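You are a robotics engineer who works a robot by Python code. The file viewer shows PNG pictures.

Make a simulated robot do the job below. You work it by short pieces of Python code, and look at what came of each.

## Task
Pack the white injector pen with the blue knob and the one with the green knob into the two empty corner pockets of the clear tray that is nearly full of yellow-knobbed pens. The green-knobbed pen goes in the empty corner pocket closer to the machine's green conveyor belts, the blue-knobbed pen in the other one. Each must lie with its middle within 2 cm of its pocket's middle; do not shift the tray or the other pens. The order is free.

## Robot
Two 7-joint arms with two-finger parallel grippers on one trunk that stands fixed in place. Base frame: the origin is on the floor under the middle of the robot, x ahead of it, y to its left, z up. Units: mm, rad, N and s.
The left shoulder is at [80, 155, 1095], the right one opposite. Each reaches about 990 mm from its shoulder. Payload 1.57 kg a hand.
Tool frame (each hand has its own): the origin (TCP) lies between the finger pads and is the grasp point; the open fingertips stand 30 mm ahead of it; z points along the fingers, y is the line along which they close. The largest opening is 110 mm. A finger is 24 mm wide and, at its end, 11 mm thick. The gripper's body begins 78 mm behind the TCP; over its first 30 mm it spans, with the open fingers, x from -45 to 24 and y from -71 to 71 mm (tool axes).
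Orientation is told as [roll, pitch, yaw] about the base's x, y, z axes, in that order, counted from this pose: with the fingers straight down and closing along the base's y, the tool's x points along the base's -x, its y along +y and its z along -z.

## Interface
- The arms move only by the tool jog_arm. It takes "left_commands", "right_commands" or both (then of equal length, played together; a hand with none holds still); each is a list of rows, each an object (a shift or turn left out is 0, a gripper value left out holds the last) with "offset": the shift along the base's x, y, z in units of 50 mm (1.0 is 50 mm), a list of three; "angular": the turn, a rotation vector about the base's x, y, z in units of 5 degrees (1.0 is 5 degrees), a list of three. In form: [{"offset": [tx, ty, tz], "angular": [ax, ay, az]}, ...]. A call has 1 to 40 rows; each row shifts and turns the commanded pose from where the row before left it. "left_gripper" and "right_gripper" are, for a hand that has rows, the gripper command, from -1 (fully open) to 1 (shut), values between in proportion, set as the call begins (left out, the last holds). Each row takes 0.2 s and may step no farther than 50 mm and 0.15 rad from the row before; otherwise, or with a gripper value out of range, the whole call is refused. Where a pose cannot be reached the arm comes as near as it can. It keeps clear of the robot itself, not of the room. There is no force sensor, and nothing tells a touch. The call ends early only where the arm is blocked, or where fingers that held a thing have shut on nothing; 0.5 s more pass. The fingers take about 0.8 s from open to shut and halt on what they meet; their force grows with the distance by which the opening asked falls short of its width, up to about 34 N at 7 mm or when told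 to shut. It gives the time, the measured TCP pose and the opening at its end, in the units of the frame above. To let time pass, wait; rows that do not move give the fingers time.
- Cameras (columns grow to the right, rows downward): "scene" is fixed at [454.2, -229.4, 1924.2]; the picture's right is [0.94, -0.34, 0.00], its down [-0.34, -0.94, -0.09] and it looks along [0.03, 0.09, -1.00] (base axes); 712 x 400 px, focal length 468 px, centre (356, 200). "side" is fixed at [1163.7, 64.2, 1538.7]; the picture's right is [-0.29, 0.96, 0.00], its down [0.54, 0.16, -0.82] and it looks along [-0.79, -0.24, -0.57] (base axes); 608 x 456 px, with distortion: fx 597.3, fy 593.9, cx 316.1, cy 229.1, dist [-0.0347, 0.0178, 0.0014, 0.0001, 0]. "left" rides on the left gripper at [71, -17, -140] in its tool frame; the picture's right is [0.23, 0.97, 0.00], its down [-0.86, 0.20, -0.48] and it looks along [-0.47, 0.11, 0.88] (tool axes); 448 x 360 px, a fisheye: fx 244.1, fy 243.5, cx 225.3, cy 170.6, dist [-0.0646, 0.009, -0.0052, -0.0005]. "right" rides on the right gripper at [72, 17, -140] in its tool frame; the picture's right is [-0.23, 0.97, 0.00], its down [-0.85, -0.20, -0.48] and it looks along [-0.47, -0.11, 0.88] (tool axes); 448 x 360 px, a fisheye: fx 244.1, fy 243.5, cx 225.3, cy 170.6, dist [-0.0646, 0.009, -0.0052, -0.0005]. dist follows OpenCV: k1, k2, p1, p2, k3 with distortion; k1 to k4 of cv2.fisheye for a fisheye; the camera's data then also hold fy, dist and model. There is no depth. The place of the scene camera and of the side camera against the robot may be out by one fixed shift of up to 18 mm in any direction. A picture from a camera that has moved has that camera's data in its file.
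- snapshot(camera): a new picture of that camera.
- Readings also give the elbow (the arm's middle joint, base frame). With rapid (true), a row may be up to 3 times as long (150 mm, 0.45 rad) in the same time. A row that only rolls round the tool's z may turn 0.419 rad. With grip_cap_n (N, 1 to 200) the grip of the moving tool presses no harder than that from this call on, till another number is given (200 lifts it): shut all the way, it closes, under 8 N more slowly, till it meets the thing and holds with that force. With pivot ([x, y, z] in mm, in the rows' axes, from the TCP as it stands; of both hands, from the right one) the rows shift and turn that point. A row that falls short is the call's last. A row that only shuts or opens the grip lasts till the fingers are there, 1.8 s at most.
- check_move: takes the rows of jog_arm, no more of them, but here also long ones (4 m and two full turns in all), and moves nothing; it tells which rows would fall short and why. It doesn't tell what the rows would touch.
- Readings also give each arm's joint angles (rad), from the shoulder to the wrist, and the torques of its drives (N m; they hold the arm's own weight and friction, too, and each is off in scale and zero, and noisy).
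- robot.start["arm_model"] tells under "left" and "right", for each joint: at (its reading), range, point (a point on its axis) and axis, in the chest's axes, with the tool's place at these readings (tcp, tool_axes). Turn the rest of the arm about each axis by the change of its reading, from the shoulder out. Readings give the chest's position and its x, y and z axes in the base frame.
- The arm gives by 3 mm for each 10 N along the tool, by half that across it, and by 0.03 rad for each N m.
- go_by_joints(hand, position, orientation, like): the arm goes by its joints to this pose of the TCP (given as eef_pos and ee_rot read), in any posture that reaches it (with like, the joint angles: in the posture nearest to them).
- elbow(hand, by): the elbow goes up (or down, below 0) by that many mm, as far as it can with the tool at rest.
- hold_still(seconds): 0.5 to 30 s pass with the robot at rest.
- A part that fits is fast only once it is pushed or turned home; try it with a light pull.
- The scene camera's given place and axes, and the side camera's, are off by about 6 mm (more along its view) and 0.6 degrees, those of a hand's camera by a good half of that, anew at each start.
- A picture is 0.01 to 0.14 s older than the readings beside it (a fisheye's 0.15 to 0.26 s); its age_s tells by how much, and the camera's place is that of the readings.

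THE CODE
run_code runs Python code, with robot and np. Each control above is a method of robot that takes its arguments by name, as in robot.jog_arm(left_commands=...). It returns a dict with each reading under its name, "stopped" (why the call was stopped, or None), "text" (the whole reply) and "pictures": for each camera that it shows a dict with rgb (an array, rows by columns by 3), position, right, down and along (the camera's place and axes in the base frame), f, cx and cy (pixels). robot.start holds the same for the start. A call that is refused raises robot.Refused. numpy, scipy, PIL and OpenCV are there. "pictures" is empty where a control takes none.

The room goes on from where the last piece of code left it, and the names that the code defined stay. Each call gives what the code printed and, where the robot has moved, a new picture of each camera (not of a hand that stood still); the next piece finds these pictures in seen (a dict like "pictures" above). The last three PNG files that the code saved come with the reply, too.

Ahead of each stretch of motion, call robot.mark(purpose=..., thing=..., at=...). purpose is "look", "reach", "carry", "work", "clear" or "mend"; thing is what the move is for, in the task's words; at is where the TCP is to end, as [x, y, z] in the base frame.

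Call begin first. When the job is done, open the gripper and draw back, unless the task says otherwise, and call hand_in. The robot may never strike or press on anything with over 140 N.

Request:
begin()

```text
The code runs in /workdir/runs/start0.
time: 0.0
left_eef_pos: [654.2, 125.9, 1167.9]
left_ee_rot: [-0.001, 0.001, -0.001]
left_gripper_width: 109.9
left_joint angles: [-0.136, 0.51, 0.0, 1.215, -0.161, 1.44, 0.159]
left_joint torques: [-4.78, -20.76, 1.94, -6.71, -0.05, -0.02, 0.0]
left_elbow: [304.8, 174.5, 1419.5]
right_eef_pos: [409.7, -308.0, 1227.9]
right_ee_rot: [0.001, 0.002, 0.0]
right_gripper_width: 110.1
right_joint angles: [0.237, -0.126, -0.028, 1.798, -0.159, 1.428, -0.246]
right_joint torques: [-1.66, -8.1, 1.75, -7.7, 0.05, -0.04, -0.06]
right_elbow: [70.8, -212.5, 1485.6]
chest position: [83.0, 0.4, 1094.5]
chest axes: [[1.0, 0.0, -0.0028], [0.0, 1.0, 0.0003], [0.0028, -0.0003, 1.0]]
at 0 s; pictures: scene, right, left, side
```

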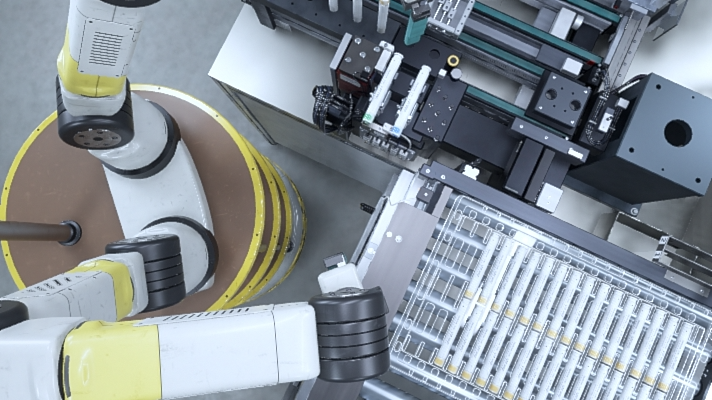

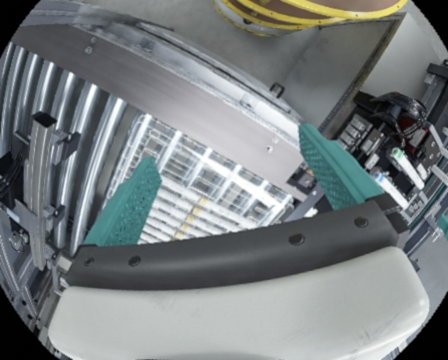

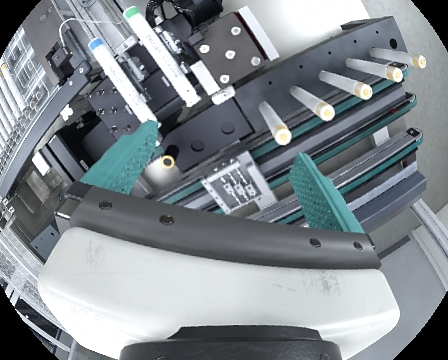

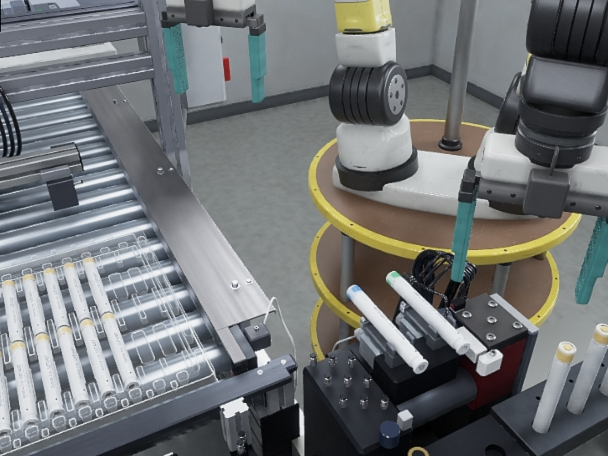

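```python
import cv2, numpy as np
from PIL import Image
P=robot.start['pictures']
for k,v in P.items():
    print(k,{a:(b if a!='rgb' else b.shape) for a,b in v.items()})
print(robot.start.keys())
print(robot.start['arm_model'])
def crop(pic,box,s,name):
    im=Image.fromarray(pic['rgb']).crop(box)
    im=im.resize((im.width*s,im.height*s),Image.BICUBIC); im.save(name)
crop(P['scene'],(370,160,712,400),4,'a.png')
crop(P['scene'],(300,10,500,190),6,'b.png')
crop(P['side'],(300,230,608,456),4,'c.png')
```

```text
scene {'position': array([ 454.2, -229.4, 1924.2]), 'right': array([ 0.9409, -0.3386,  0.    ]), 'down': array([-0.3371, -0.937 , -0.0913]), 'along': array([ 0.0309,  0.0859, -0.9958]), 'f': 467.6, 'cx': 356.0, 'cy': 200.0, 'age_s': 0.09, 'rgb': (400, 712, 3)}
right {'position': array([ 338.5, -291.6, 1368.7]), 'right': array([ 2.273e-01,  9.738e-01, -5.000e-04]), 'down': array([ 0.8554, -0.1994,  0.4781]), 'along': array([ 0.4655, -0.1092, -0.8783]), 'f': 244.1, 'cx': 225.3, 'cy': 170.6, 'fy': 243.5, 'dist': array([-0.0646,  0.009 , -0.0052, -0.0005]), 'model': 'fisheye', 'age_s': 0.167, 'rgb': (360, 448, 3)}
left {'position': array([ 580. ,  111.1, 1305.3]), 'right': array([-0.2275,  0.9738, -0.0014]), 'down': array([0.8545, 0.2002, 0.4794]), 'along': array([ 0.4671,  0.1079, -0.8776]), 'f': 244.1, 'cx': 225.3, 'cy': 170.6, 'fy': 243.5, 'dist': array([-0.0646,  0.009 , -0.0052, -0.0005]), 'model': 'fisheye', 'age_s': 0.233, 'rgb': (360, 448, 3)}
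side {'position': array([1163.7,   64.2, 1538.7]), 'right': array([-0.2914,  0.9566,  0.    ]), 'down': array([ 0.541 ,  0.1648, -0.8247]), 'along': array([-0.7889, -0.2403, -0.5656]), 'f': 597.3, 'cx': 316.1, 'cy': 229.1, 'fy': 593.9, 'dist': array([-0.0347,  0.0178,  0.0014,  0.0001,  0.    ]), 'model': 'radial', 'age_s': 0.086, 'rgb': (456, 608, 3)}
dict_keys(['stopped', 'text', 'time', 'left_eef_pos', 'left_ee_rot', 'left_gripper_width', 'left_joint angles', 'left_joint torques', 'left_elbow', 'right_eef_pos', 'right_ee_rot', 'right_gripper_width', 'right_joint angles', 'right_joint torques', 'right_elbow', 'chest position', 'chest axes', 'pictures', 'arm_model'])
{'left': {'at': [-0.13648, 0.50876, -0.0007, 1.21423, -0.15987, 1.43972, 0.1583], 'range': [[-2.25147, 2.25147], [-1.46608, 2.05949], [-2.56563, 2.56563], [0.03491, 2.56563], [-2.86234, 2.86234], [-2.00713, 2.00713], [-3.00197, 3.00197]], 'point': [[-2.7, 131.4, -147.8], [-3.1, 155.4, 0.3], [53.4, 164.1, 103.1], [218.6, 176.9, 325.4], [333.3, 164.8, 349.2], [565.0, 127.8, 319.5], [565.4, 127.8, 249.5]], 'axis': [[-0.0028, 0.1597, 0.9872], [0.1365, 0.978, -0.1578], [-0.4801, -0.074, -0.8741], [0.1359, 0.9781, -0.1575], [-0.9797, 0.1563, 0.1256], [0.1576, 0.9875, 0.0004], [-0.0051, 0.0004, 1.0]], 'slides': [False, False, False, False, False, False, False], 'tcp': [566.3, 127.7, 76.5], 'tool_axes': [[-1.0, 0.0, -0.0051], [0.0, 1.0, -0.0004], [0.0051, -0.0004, -1.0]]}, 'right': {'at': [0.23806, -0.12636, -0.02775, 1.79821, -0.159, 1.4275, -0.24627], 'range': [[-2.25147, 2.25147], [-1.46608, 2.05949], [-2.56563, 2.56563], [0.03491, 2.56563], [-2.86234, 2.86234], [-2.00713, 2.00713], [-3.00197, 3.00197]], 'point': [[-2.7, -130.8, -147.7], [-3.1, -154.6, 0.4], [-17.8, -169.7, 116.1], [-15.4, -215.6, 389.5], [95.2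, -249.7, 411.8], [322.3, -306.8, 379.1], [322.6, -306.9, 309.1]], 'axis': [[0.0028, 0.159, -0.9873], [0.2353, 0.9595, 0.1551], [-0.1253, -0.1284, 0.9838], [0.262, 0.9521, 0.1576], [0.9605, -0.2414, -0.1383], [0.2439, 0.9698, 0.0007], [0.0046, -0.0004, -1.0]], 'slides': [False, False, False, False, False, False, False], 'tcp': [323.4, -306.9, 136.1], 'tool_axes': [[-1.0, 0.0, -0.0046], [0.0, 1.0, -0.0004], [0.0046, -0.0004, -1.0]]}}
at 0 s; pictures: a.png, b.png, c.png
```

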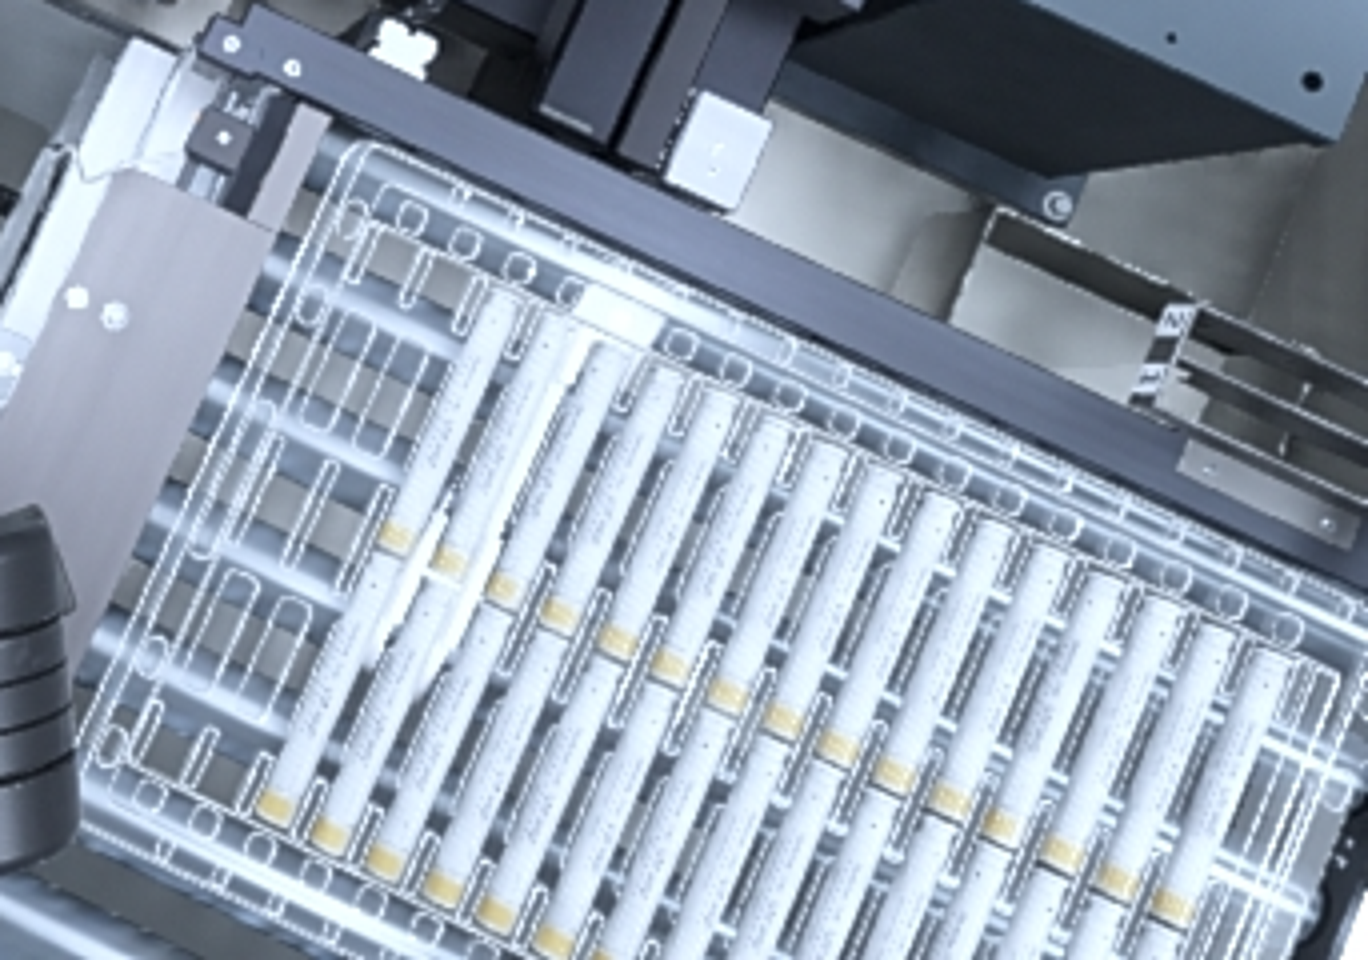

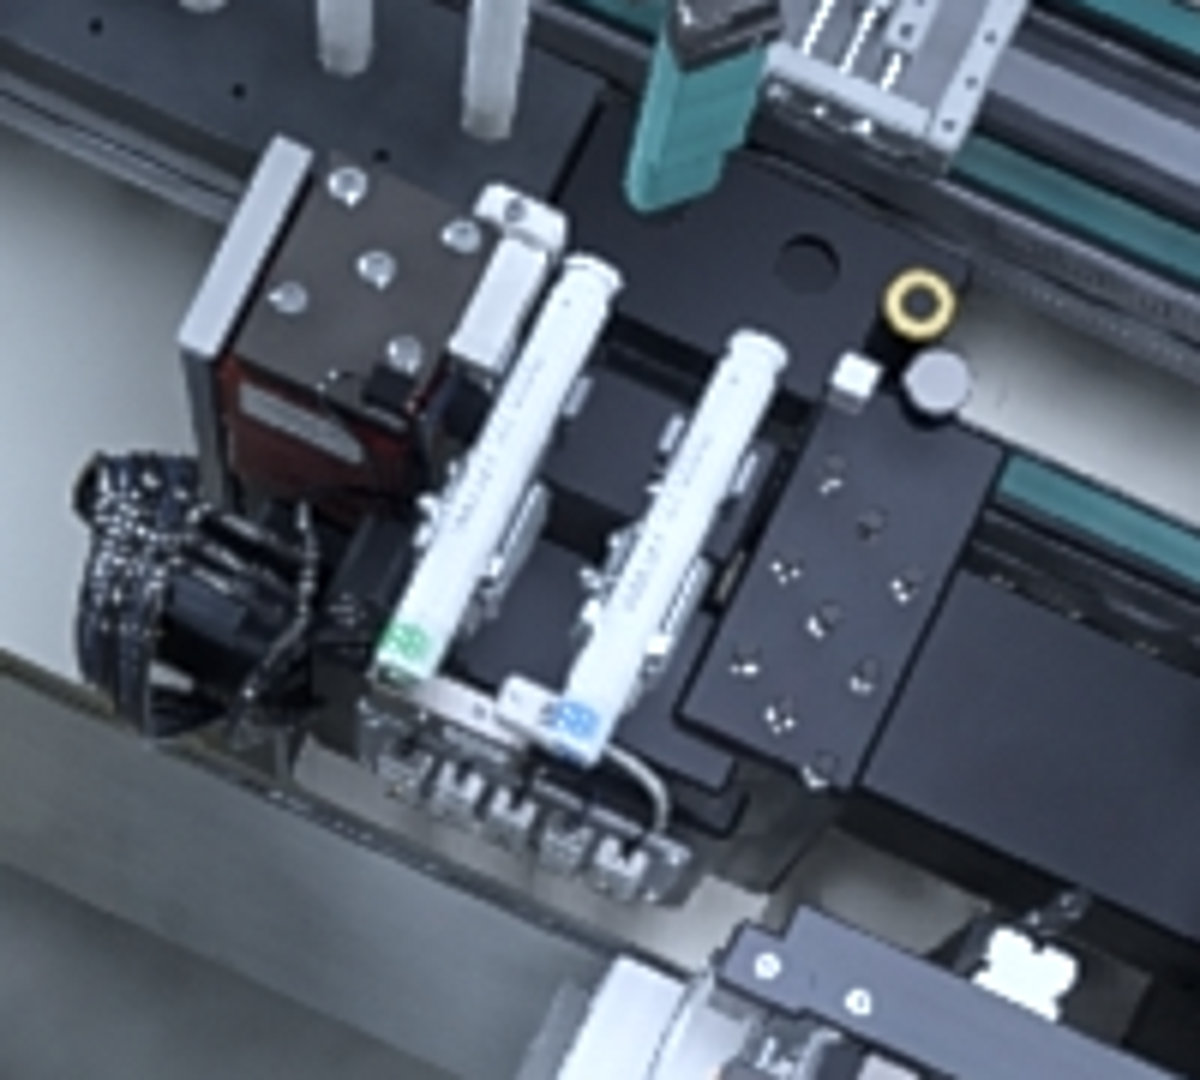

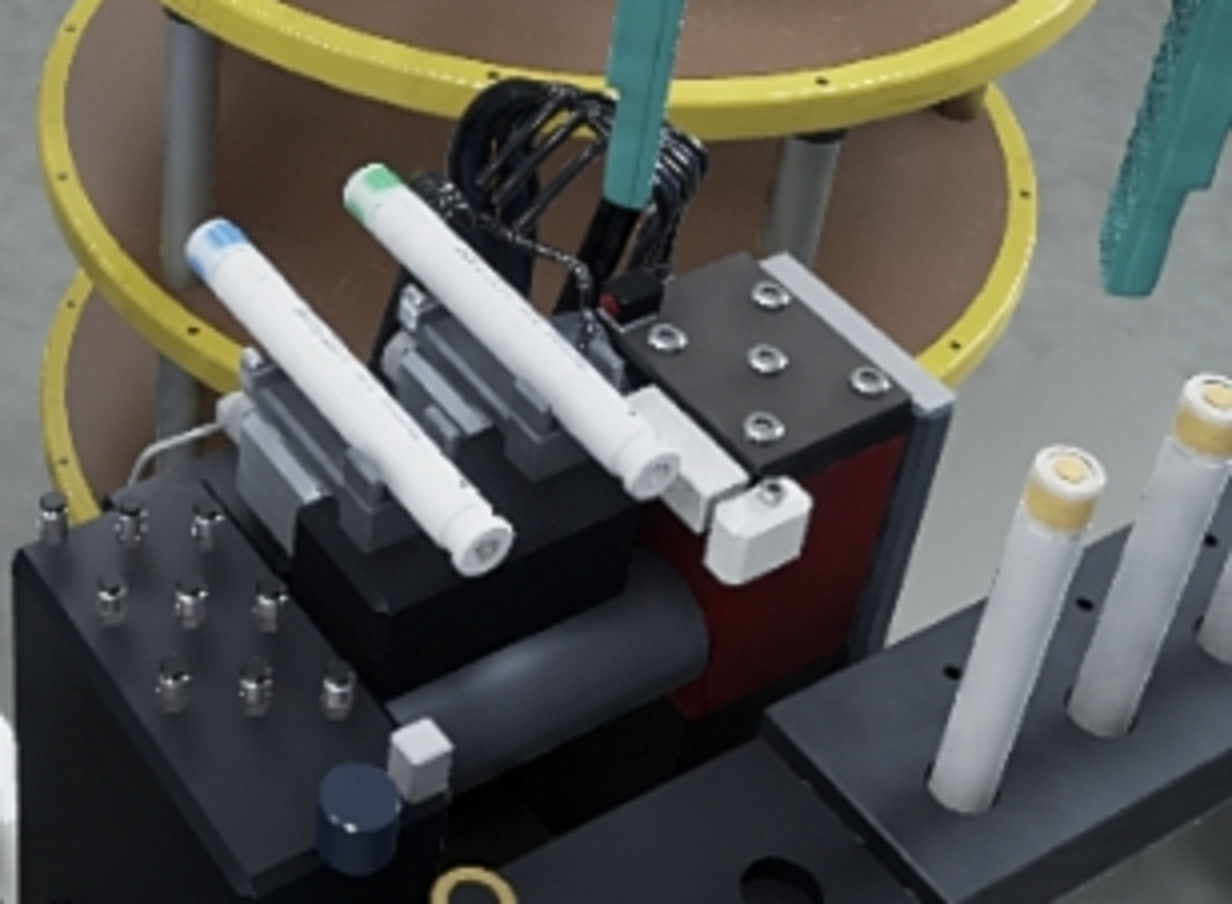

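```python
crop(P['side'],(0,210,300,456),4,'a.png')
crop(P['right'],(90,80,330,260),5,'b.png')
crop(P['left'],(50,0,290,180),5,'c.png')
```

```text
at 0 s; pictures: a.png, b.png, c.png
```

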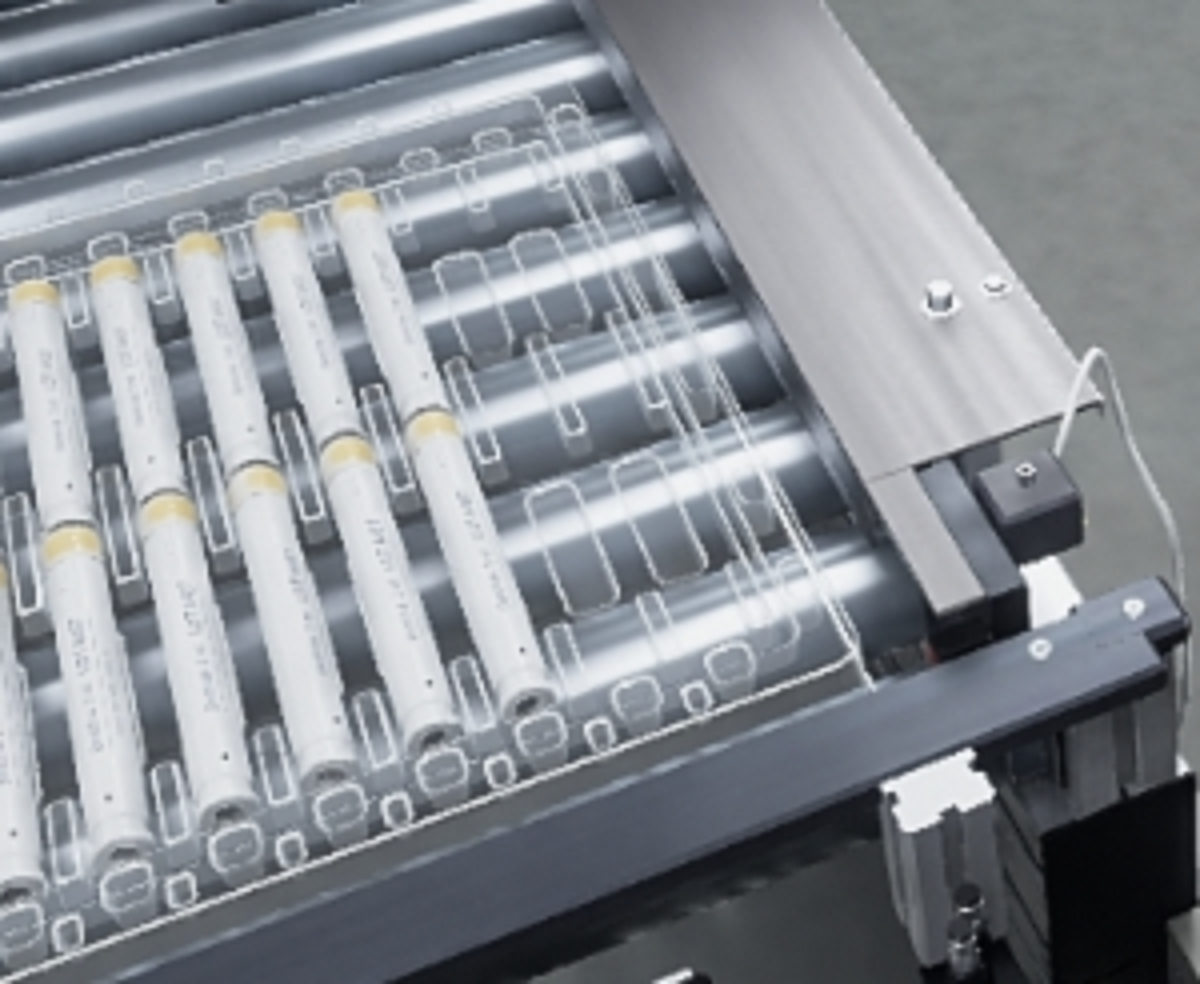

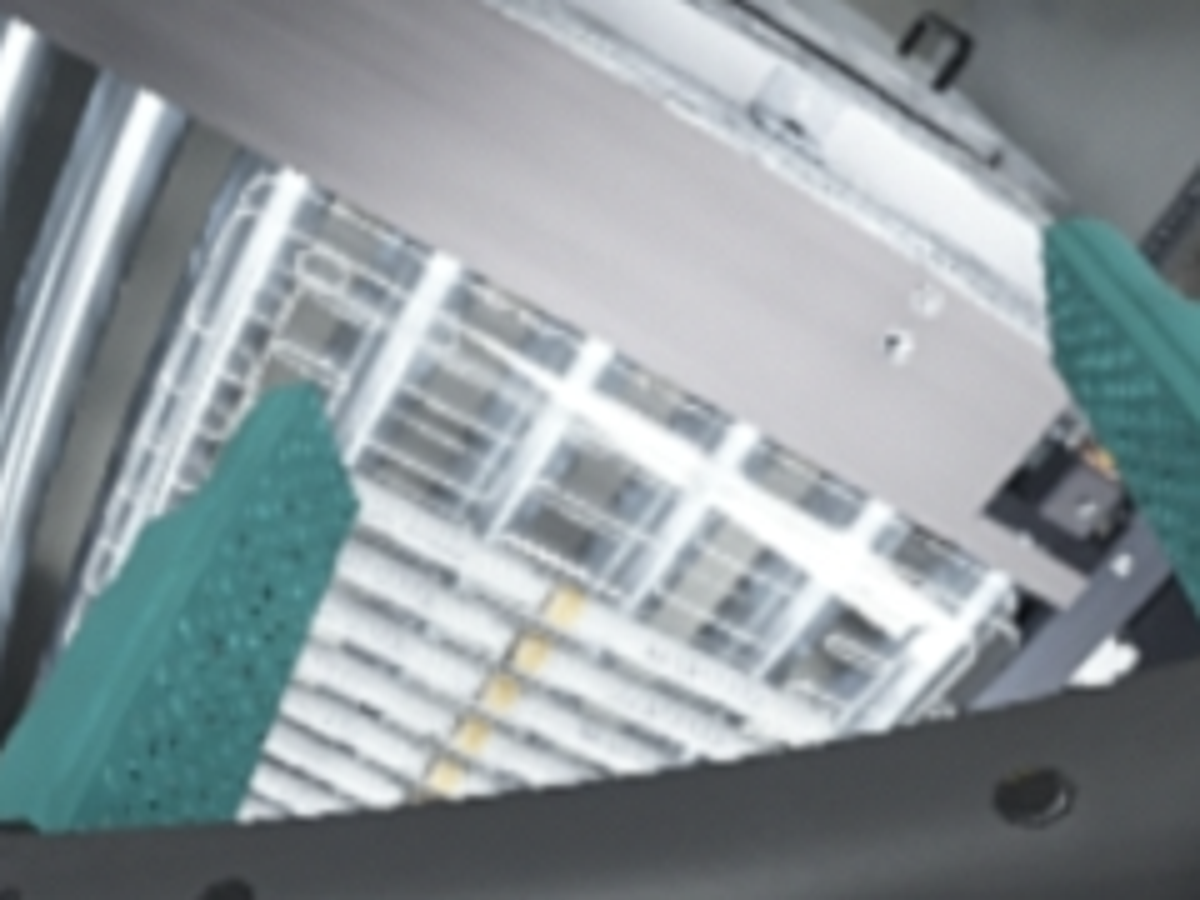

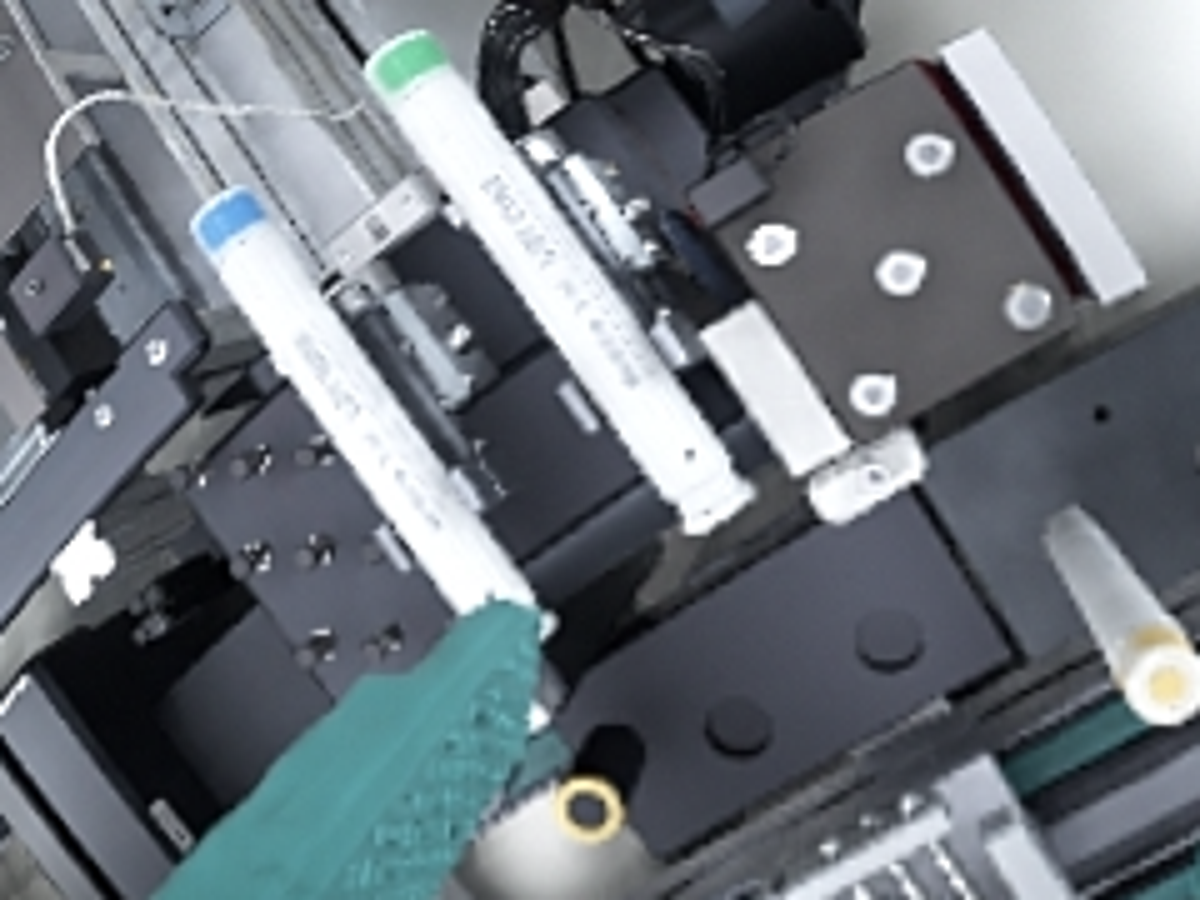

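```python
from scipy.optimize import least_squares
from scipy.spatial.transform import Rotation as Rot
np.set_printoptions(precision=3,suppress=True)
def KD(c):
    K=np.array([[c['f'],0,c['cx']],[0,c.get('fy',c['f']),c['cy']],[0,0,1.]])
    return K,np.array(c.get('dist',np.zeros(5)),float)
def camR(c):
    M=np.array([c['right'],c['down'],c['along']],float).T
    u,s,vt=np.linalg.svd(M); return u@vt
def ray(c,uv):
    K,D=KD(c); p=np.array(uv,float).reshape(1,1,2)
    if c.get('model')=='fisheye': n=cv2.fisheye.undistortPoints(p,K,D)[0,0]
    else: n=cv2.undistortPoints(p,K,D)[0,0]
    d=camR(c)@np.array([n[0],n[1],1.]); return np.array(c['position'],float),d/np.linalg.norm(d)
def proj(c,X):
    X=np.atleast_2d(np.array(X,float)); K,D=KD(c)
    Xc=(X-c['position'])@camR(c)
    if c.get('model')=='fisheye': uv=cv2.fisheye.projectPoints(Xc.reshape(-1,1,3),np.zeros(3),np.zeros(3),K,D)[0]
    else: uv=cv2.projectPoints(Xc.reshape(-1,1,3),np.zeros(3),np.zeros(3),K,D)[0]
    return uv.reshape(-1,2)
def tri(obs):
    A=np.zeros((3,3));b=np.zeros(3);rs=[ray(c,uv) for c,uv in obs]
    for o,d in rs:
        M=np.eye(3)-np.outer(d,d);A+=M;b+=M@o
    X=np.linalg.solve(A,b)
    return X,[round(float(np.linalg.norm(np.cross(X-o,d))),1) for o,d in rs]
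def onz(c,uv,z):
    o,d=ray(c,uv); return o+d*(z-o[2])/d[2]
def un(x,y,box,s): return (box[0]+(x+.5)/s-.5, box[1]+(y+.5)/s-.5)
scA=lambda x,y:(P['scene'],un(x,y,(370,160),4))
scB=lambda x,y:(P['scene'],un(x,y,(300,10),6))
siC=lambda x,y:(P['side'],un(x,y,(300,230),4))
siA=lambda x,y:(P['side'],un(x,y,(0,210),4))
riB=lambda x,y:(P['right'],un(x,y,(90,80),5))
leC=lambda x,y:(P['left'],un(x,y,(50,0),5))
pts={
'gknob':[scB(405,645),siC(372,192),leC(410,68)],
'bknob':[scB(577,720),siC(215,248),leC(230,220)],
'gtip':[scB(592,275),siC(655,472),leC(718,508)],
'btip':[scB(758,348),siC(485,545)],
's_mid':[scB(376,267),siC(767,357),leC(901,272)],
's1':[scB(347,183),siC(869,379),leC(1028,306)],
's2':[scB(461,234),siC(763,426),leC(873,394)],
's3':[scB(404,353),siC(667,337),leC(772,244)],
's4':[scB(288,297),siC(770,294),leC(930,154)],
'ring':[scB(919,303),siC(473,893),leC(589,808)],
'wscrew':[scB(516,209),siC(771,490),leC(875,473)],
'bar1':[scA(231,44),siA(1134,607),leC(156,351),riB(1123,565)],
'bar2':[scA(292,68),siA(1040,649),leC(103,414)],
'pl1':[scA(77,297),siA(994,284),riB(927,298)],
'pl2':[scA(115,316),siA(939,297),riB(897,346)],
'blk':[scA(223,136),siA(1025,470),riB(1087,508),leC(33,287)],
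'y1':[scA(396,537),siA(433,425),riB(566,607)],
'y2':[scA(449,561),siA(349,453),riB(532,652)],
'y3':[scA(502,586),siA(259,481),riB(501,692)],
'y1b':[scA(276,805),siA(356,203)],
'y2b':[scA(330,833),siA(279,223)],
'y3b':[scA(385,859),siA(199,246)],
}
for k,o in pts.items(): print(k,*tri(o))
```

```text
gknob [ 552.558  -10.304 1041.657] [3.5, 7.3, 7.4]
bknob [ 594.117  -52.555 1040.285] [5.7, 7.8, 8.5]
gtip [ 649.59    86.253 1039.061] [5.9, 2.2, 6.1]
btip [ 696.352   42.447 1045.202] [0.6, 0.6]
s_mid [ 586.683  114.038 1036.617] [4.0, 1.7, 4.7]
s1 [ 587.45   143.562 1036.784] [3.9, 1.1, 4.3]
s2 [ 616.184  114.96  1035.274] [4.6, 1.8, 5.0]
s3 [ 585.815   84.461 1035.414] [3.8, 2.2, 4.8]
s4 [ 557.343  113.608 1037.454] [2.7, 2.2, 3.8]
ring [763.799  58.176 982.043] [7.6, 3.6, 7.4]
wscrew [ 636.145  119.454 1029.106] [5.8, 1.8, 6.1]
bar1 [ 649.496 -143.825  938.691] [7.1, 7.2, 15.3, 25.5]
bar2 [ 669.879 -159.824  936.341] [5.5, 5.5, 7.2]
pl1 [ 519.045 -238.128  957.081] [6.1, 3.1, 5.3]
pl2 [ 534.486 -253.401  959.36 ] [5.4, 3.4, 5.0]
blk [ 617.961 -183.847  960.919] [5.9, 6.9, 1.7, 7.2]
y1 [ 634.85  -411.24   938.772] [5.0, 4.9, 5.1]
y2 [ 656.329 -432.778  938.065] [5.6, 4.7, 5.1]
y3 [ 677.712 -454.859  936.977] [6.1, 5.6, 5.7]
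y1b [ 532.773 -513.599  947.019] [2.6, 2.6]
y2b [ 553.645 -535.685  947.14 ] [2.5, 2.5]
y3b [ 575.517 -557.4    946.769] [2.7, 2.7]
at 0 s; pictures: none, as the robot has not moved
```

```python
def grid(pic,box,s,name=None,step=10,marks=None,gam=1.0):
    from PIL import ImageDraw
    a=pic['rgb']
    if gam!=1: a=(255*(a/255.)**gam).astype(np.uint8)
    im=Image.fromarray(a).crop(box); im=im.resize((im.width*s,im.height*s),Image.BICUBIC)
    d=ImageDraw.Draw(im)
    for x in range((box[0]+step-1)//step*step,box[2],step):
        X=(x+.5-box[0])*s-.5; d.line([(X,0),(X,8)],fill=(255,0,0)); d.text((X+2,8),str(x),fill=(255,0,0))
    for y in range((box[1]+step-1)//step*step,box[3],step):
        Y=(y+.5-box[1])*s-.5; d.line([(0,Y),(8,Y)],fill=(255,0,0)); d.text((10,Y-5),str(y),fill=(255,0,0))
    if marks is not None:
        for m in marks:
            uv=proj(pic,m); q=[((u+.5-box[0])*s-.5,(v+.5-box[1])*s-.5) for u,v in uv]
            if len(q)==1: d.ellipse([q[0][0]-3,q[0][1]-3,q[0][0]+3,q[0][1]+3],outline=(255,0,0))
            else: d.line(q,fill=(255,0,0))
    if name: im.save(name)
    return im
R0=np.diag([-1.,1,-1])
def toolR(rot): return Rot.from_euler('xyz',rot).as_matrix()@R0
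def tips(r,h):
    p=np.array(r[h+'_eef_pos']);R=toolR(r[h+'_ee_rot']);w=r[h+'_gripper_width']/2
    out=[]
    for s in(-1,1):
        out.append([p+R@np.array(q) for q in [(-12,s*w,30),(12,s*w,30),(12,s*(w+11),30),(-12,s*(w+11),30),(-12,s*w,30)]])
    return out
S=robot.start
m=tips(S,'left')+tips(S,'right')
def tile(ims,name):
    W=sum(i.width for i in ims);H=max(i.height for i in ims);o=Image.new('RGB',(W,H));x=0
    for i in ims:o.paste(i,(x,0));x+=i.width
    o.save(name)
tile([grid(P['side'],(150,0,290,120),5,marks=m),grid(P['side'],(440,180,608,320),5,marks=m)],'a.png')
grid(P['left'],(60,100,380,260),4,'b.png',marks=tips(S,'left'))
grid(P['right'],(80,100,400,260),4,'c.png',marks=tips(S,'right'))
```

```text
at 0 s; pictures: a.png, b.png, c.png
```

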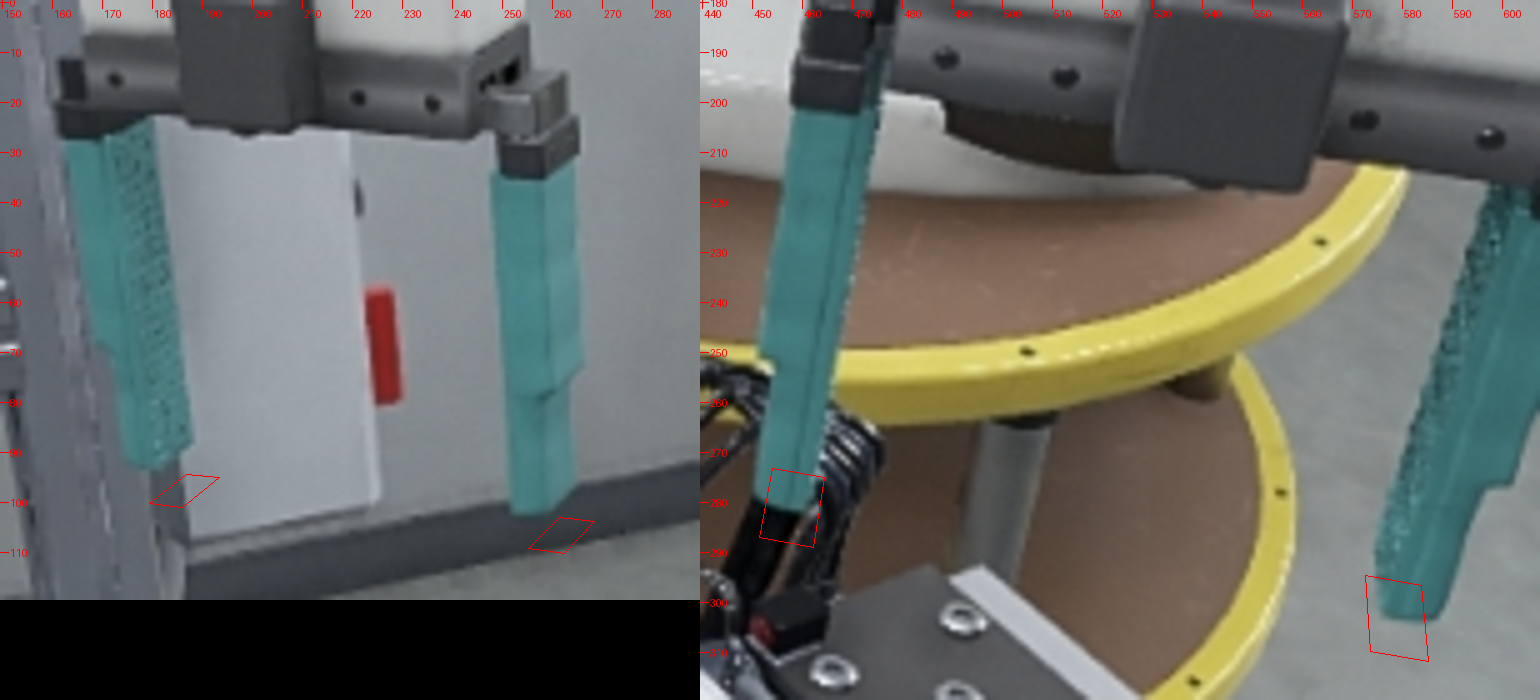

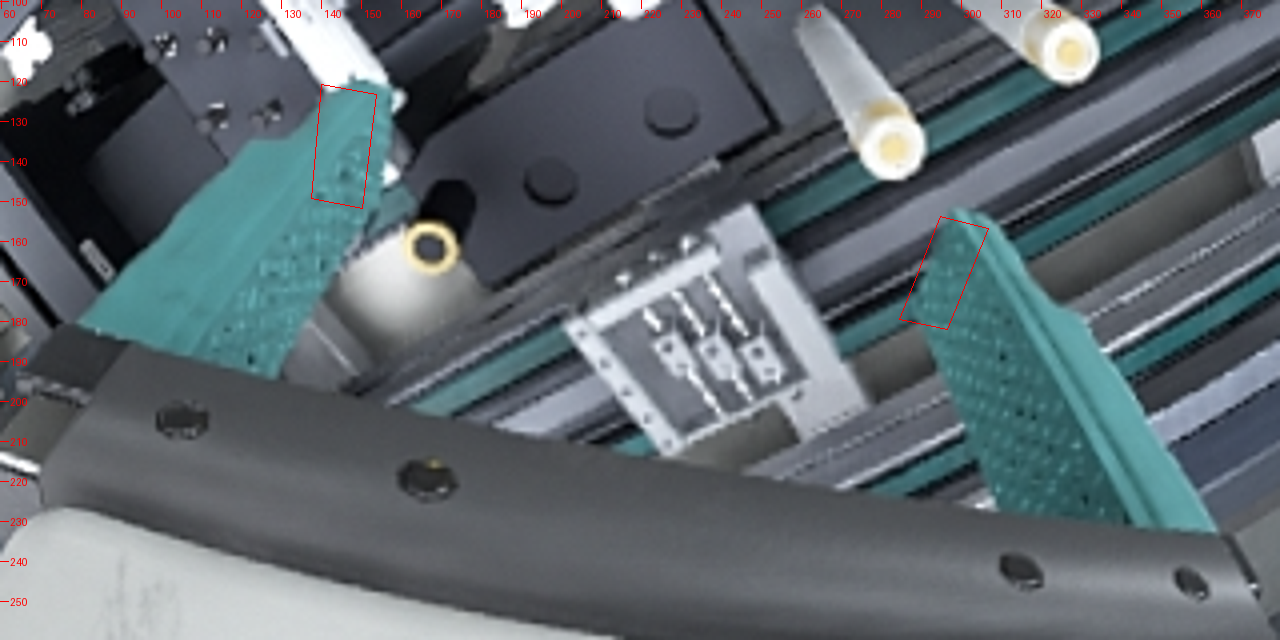

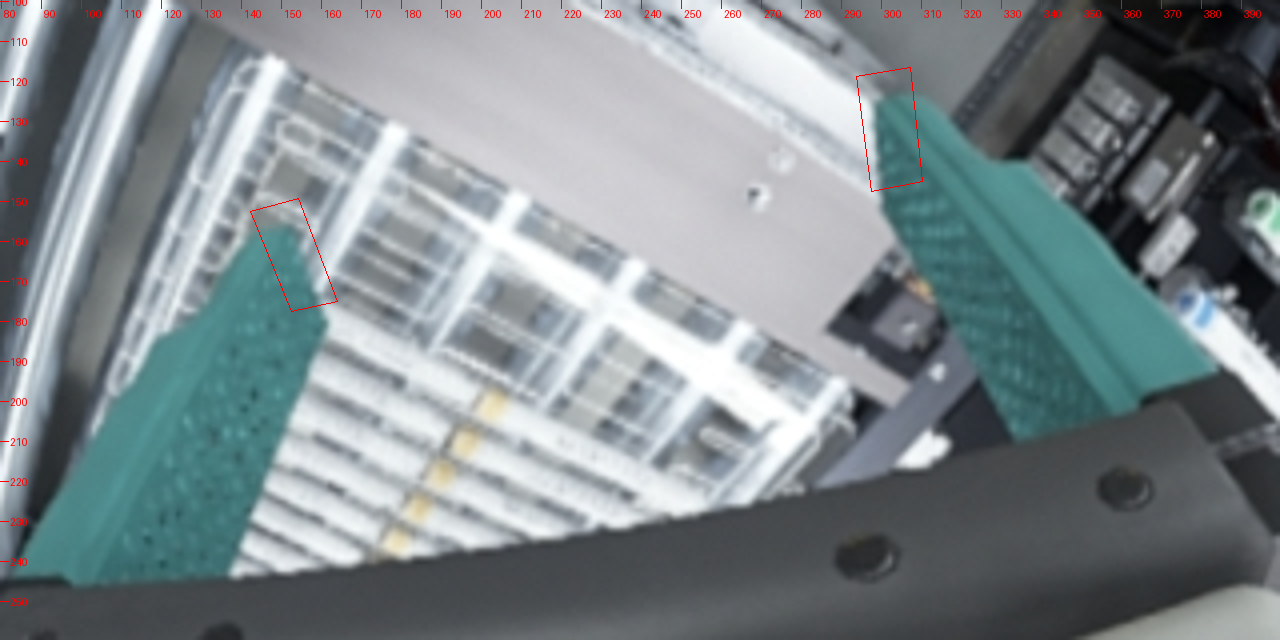

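```python
# views: name -> (cam dict, kind, tcp, toolR)
views={}
def addview(name,pic,kind,r=None):
    if kind in('left','right'): views[name]=(pic,kind,np.array(r[kind+'_eef_pos'],float),toolR(r[kind+'_ee_rot']))
    else: views[name]=(pic,kind,None,None)
addview('scene',P['scene'],'scene');addview('side',P['side'],'side');addview('L0',P['left'],'left',S);addview('R0',P['right'],'right',S)
nm={id(P['scene']):'scene',id(P['side']):'side',id(P['left']):'L0',id(P['right']):'R0'}
obs={k:[(nm[id(c)],uv) for c,uv in o] for k,o in pts.items()}
obs['bar1']=obs['bar1'][:3]; obs['bar2'].append(('R0',riB(1123,565)[1]))
sig={k:0.5 for k in obs}
for k in['gknob','bknob','gtip','btip','y1','y2','y3','y1b','y2b','y3b']: sig[k]=2.5
def tp(r,h,q): return np.array(r[h+'_eef_pos'])+toolR(r[h+'_ee_rot'])@np.array(q,float)
known=[('side',un(140,470,(150,0),5),tp(S,'right',(-11,-60,30)),1.),('side',un(528,514,(150,0),5),tp(S,'right',(-11,60,30)),1.),
('side',un(78,509,(440,180),5),tp(S,'left',(-11,-60,30)),1.5),('side',un(710,618,(440,180),5),tp(S,'left',(-11,60,30)),1.5),
('R0',un(309,272,(80,100),4),tp(S,'right',(0,-55,30)),1.),('R0',un(878,153,(80,100),4),tp(S,'right',(0,55,30)),1.),
('L0',un(388,138,(60,100),4),tp(S,'left',(0,-55,30)),1.5),('L0',un(928,260,(60,100),4),tp(S,'left',(0,55,30)),1.5),
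('scene',scB(678,200)[1],tp(S,'left',(0,-65,30)),1.)]
kinds=['scene','side','left','right']
def corr(view,x):
    pic,kind,p,R=views[view] if isinstance(view,str) else view
    i=kinds.index(kind); t=x[6*i:6*i+3]; w=x[6*i+3:6*i+6]
    if p is None: t=t+x[24:27]
    else: t=R@t; w=R@w
    M=Rot.from_rotvec(w).as_matrix()@camR(pic)
    c=dict(pic); c['position']=np.array(pic['position'])+t; c['right'],c['down'],c['along']=M.T
    return c
def ba(verbose=True):
    global XC,C,X3
    keys=[k for k in obs if len(obs[k])>1]
    x0=np.concatenate([np.zeros(27)]+[tri([(views[v][0],uv) for v,uv in obs[k]])[0] for k in keys])
    pri=np.array([4,4,5,.007,.007,.007]*2+[2.5,2.5,2.5,.005,.005,.005]*2+[8,8,8])
    def f(x):
        cs={v:corr(v,x) for v in views}; r=[x[:27]/pri]
        for j,k in enumerate(keys):
            for v,uv in obs[k]: r.append((proj(cs[v],x[27+3*j:30+3*j])[0]-uv)/sig.get(k,.5))
        for v,uv,X,s in known: r.append((proj(cs[v],X)[0]-uv)/s)
        return np.concatenate(r)
    s=least_squares(f,x0,x_scale=np.concatenate([pri,np.ones(len(x0)-27)*3]),loss='soft_l1',f_scale=2)
    XC=s.x[:27];C={v:corr(v,XC) for v in views};X3={k:s.x[27+3*j:30+3*j] for j,k in enumerate(keys)}
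    cov=np.linalg.inv(s.jac.T@s.jac); sd=np.sqrt(np.diag(cov))
    if verbose:
        print(s.cost);print(XC[:24].reshape(4,6),XC[24:])
        for j,k in enumerate(keys): print(k,X3[k].round(1),sd[27+3*j:30+3*j].round(1),[(v,round(float(np.linalg.norm(proj(C[v],X3[k])[0]-uv)),1)) for v,uv in obs[k]])
        for v,uv,X,s_ in known: print(v,(proj(C[v],X)[0]-uv).round(1))
ba()
```

```text
15.398144886398185
[[-0.633  0.013  1.359 -0.002  0.003 -0.   ]
 [-0.722 -0.076 -3.594 -0.    -0.006 -0.005]
 [-0.478 -1.97  -4.219  0.     0.001  0.004]
 [ 1.06  -0.312  6.761 -0.001 -0.001 -0.002]] [-5.738 -0.252 -5.511]
gknob [ 547.9  -12.5 1030.9] [2.8 2.5 4.4] [('scene', 1.2), ('side', 1.8), ('L0', 0.9)]
bknob [ 590.1  -55.3 1031.4] [2.7 2.7 4.1] [('scene', 1.7), ('side', 1.6), ('L0', 1.0)]
gtip [ 647.6   85.8 1029.3] [2.4 2.  3.9] [('scene', 0.1), ('side', 0.3), ('L0', 0.3)]
btip [ 690.    43.6 1030.5] [3.9 2.5 5. ] [('scene', 0.1), ('side', 0.1)]
s_mid [ 583.1  114.7 1023.5] [1.  0.8 1.6] [('scene', 0.1), ('side', 0.1), ('L0', 0.1)]
s1 [ 583.9  145.  1023.2] [1.  0.9 1.6] [('scene', 0.1), ('side', 0.1), ('L0', 0.1)]
s2 [ 613.6  115.2 1023.4] [0.9 0.8 1.5] [('scene', 0.3), ('side', 0.1), ('L0', 0.2)]
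s3 [ 582.3   84.3 1023.2] [1.  0.8 1.5] [('scene', 0.3), ('side', 0.2), ('L0', 0.2)]
s4 [ 552.7  114.4 1023.2] [1.1 0.8 1.7] [('scene', 0.4), ('side', 0.2), ('L0', 0.1)]
ring [762.1  56.9 976.2] [1.1 0.9 1.5] [('scene', 0.4), ('side', 0.2), ('L0', 0.5)]
wscrew [ 633.7  119.8 1017.9] [0.9 0.8 1.5] [('scene', 0.3), ('side', 0.1), ('L0', 0.3)]
bar1 [ 640.9 -138.1  930.8] [1.1 1.1 1.7] [('scene', 0.4), ('side', 0.3), ('L0', 0.3)]
bar2 [ 666.7 -161.7  930.4] [1.1 1.2 1.6] [('scene', 0.1), ('side', 0.3), ('L0', 0.2), ('R0', 0.3)]
pl1 [ 514.8 -237.7  946.7] [1.2 1.1 1.7] [('scene', 0.4), ('side', 0.1), ('R0', 0.3)]
pl2 [ 530.3 -253.   949.3] [1.2 1.2 1.6] [('scene', 0.1), ('side', 0.2), ('R0', 0.3)]
blk [ 614.6 -185.   956.3] [1.1 1.1 1.5] [('scene', 0.2), ('side', 0.2), ('R0', 0.0), ('L0', 0.1)]
y1 [ 630.5 -411.3  930.5] [3.3 3.5 5. ] [('scene', 0.2), ('side', 0.7), ('R0', 0.8)]
y2 [ 651.9 -432.7  930.1] [3.3 3.6 5. ] [('scene', 0.4), ('side', 0.6), ('R0', 0.5)]
y3 [ 673.3 -455.   929.5] [3.3 3.8 5. ] [('scene', 0.8), ('side', 1.0), ('R0', 0.9)]
y1b [ 523.3 -517.4  930.7] [4.7 5.1 6.9] [('scene', 0.1), ('side', 0.1)]
y2b [ 544.3 -539.6  931.1] [4.6 5.2 6.9] [('scene', 0.0), ('side', 0.0)]
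y3b [ 566.4 -561.5  931.1] [4.5 5.4 6.9] [('scene', 0.2), ('side', 0.1)]
side [ 0.6 -0.1]
side [-0.6 -0.2]
side [ 1.4 -0.5]
side [-1.5 -0. ]
R0 [ 0.7 -0.5]
R0 [-1.  -0.2]
L0 [-0.6  2. ]
L0 [-0.3 -0.2]
scene [-0.4 -0.5]
at 0 s; pictures: none, as the robot has not moved
```

```python
from PIL import ImageDraw
TH=np.radians(44.6); U=np.array([np.cos(TH),np.sin(TH),0]); V=np.array([-np.sin(TH),np.cos(TH),0]); Z=np.array([0,0,1.])
W=lambda u,v,z:u*U+v*V+z*Z
UVZ=lambda X:np.array([np.dot(X,U),np.dot(X,V),X[2]])
def ortho(c,z,ur,vr,s,step=10,gam=1):
    us=np.arange(ur[0],ur[1],1/s); vs=np.arange(vr[1],vr[0],-1/s)
    uu,vv=np.meshgrid(us,vs); X=uu[...,None]*U+vv[...,None]*V+z*Z
    uv=proj(c,X.reshape(-1,3)).reshape(*uu.shape,2).astype(np.float32)
    a=c['rgb']
    if gam!=1: a=(255*(a/255.)**gam).astype(np.uint8)
    im=Image.fromarray(cv2.remap(a,uv[...,0],uv[...,1],cv2.INTER_CUBIC)); d=ImageDraw.Draw(im)
    for u in range(int(np.ceil(ur[0]/step)*step),ur[1],step):
        x=(u-ur[0])*s; d.line([(x,0),(x,8)],fill=(255,0,0)); d.text((x+1,8),str(u),fill=(255,0,0))
    for v in range(int(np.ceil(vr[0]/step)*step),vr[1],step):
        y=(vr[1]-v)*s; d.line([(0,y),(8,y)],fill=(255,0,0)); d.text((10,y-5),str(v),fill=(255,0,0))
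    return im
def vtile(ims,name):
    Wd=max(i.width for i in ims);H=sum(i.height for i in ims);o=Image.new('RGB',(Wd,H));y=0
    for i in ims:o.paste(i,(0,y));y+=i.height
    o.save(name)
for k in X3: print(k,UVZ(X3[k]).round(1))
vtile([ortho(C[v],925,(-40,350),(-780,-620),3.5) for v in('scene','side')],'a.png')
vtile([ortho(C[v],1030,(350,550),(-500,-340),3.5) for v in('scene','side','L0')],'b.png')
grid(P['side'],(80,220,240,410),7,'c.png')
```

```text
gknob [ 381.3 -393.6 1030.9]
bknob [ 381.3 -453.7 1031.4]
gtip [ 521.3 -393.6 1029.3]
btip [ 521.9 -453.4 1030.5]
s_mid [ 495.7 -327.8 1023.5]
s1 [ 517.6 -306.7 1023.2]
s2 [ 517.8 -348.8 1023.4]
s3 [ 473.8 -348.9 1023.2]
s4 [ 473.9 -306.7 1023.2]
ring [ 582.5 -494.6  976.2]
wscrew [ 535.3 -359.7 1017.9]
bar1 [ 359.4 -548.4  930.8]
bar2 [ 361.1 -583.2  930.4]
pl1 [ 199.7 -530.7  946.7]
pl2 [ 200.  -552.5  949.3]
blk [ 307.7 -563.3  956.3]
y1 [ 160.1 -735.6  930.5]
y2 [ 160.3 -765.8  930.1]
y3 [ 159.9 -796.7  929.5]
y1b [   9.3 -735.8  930.7]
y2b [   8.7 -766.4  931.1]
y3b [   9.  -797.5  931.1]
at 0 s; pictures: a.png, b.png, c.png
```

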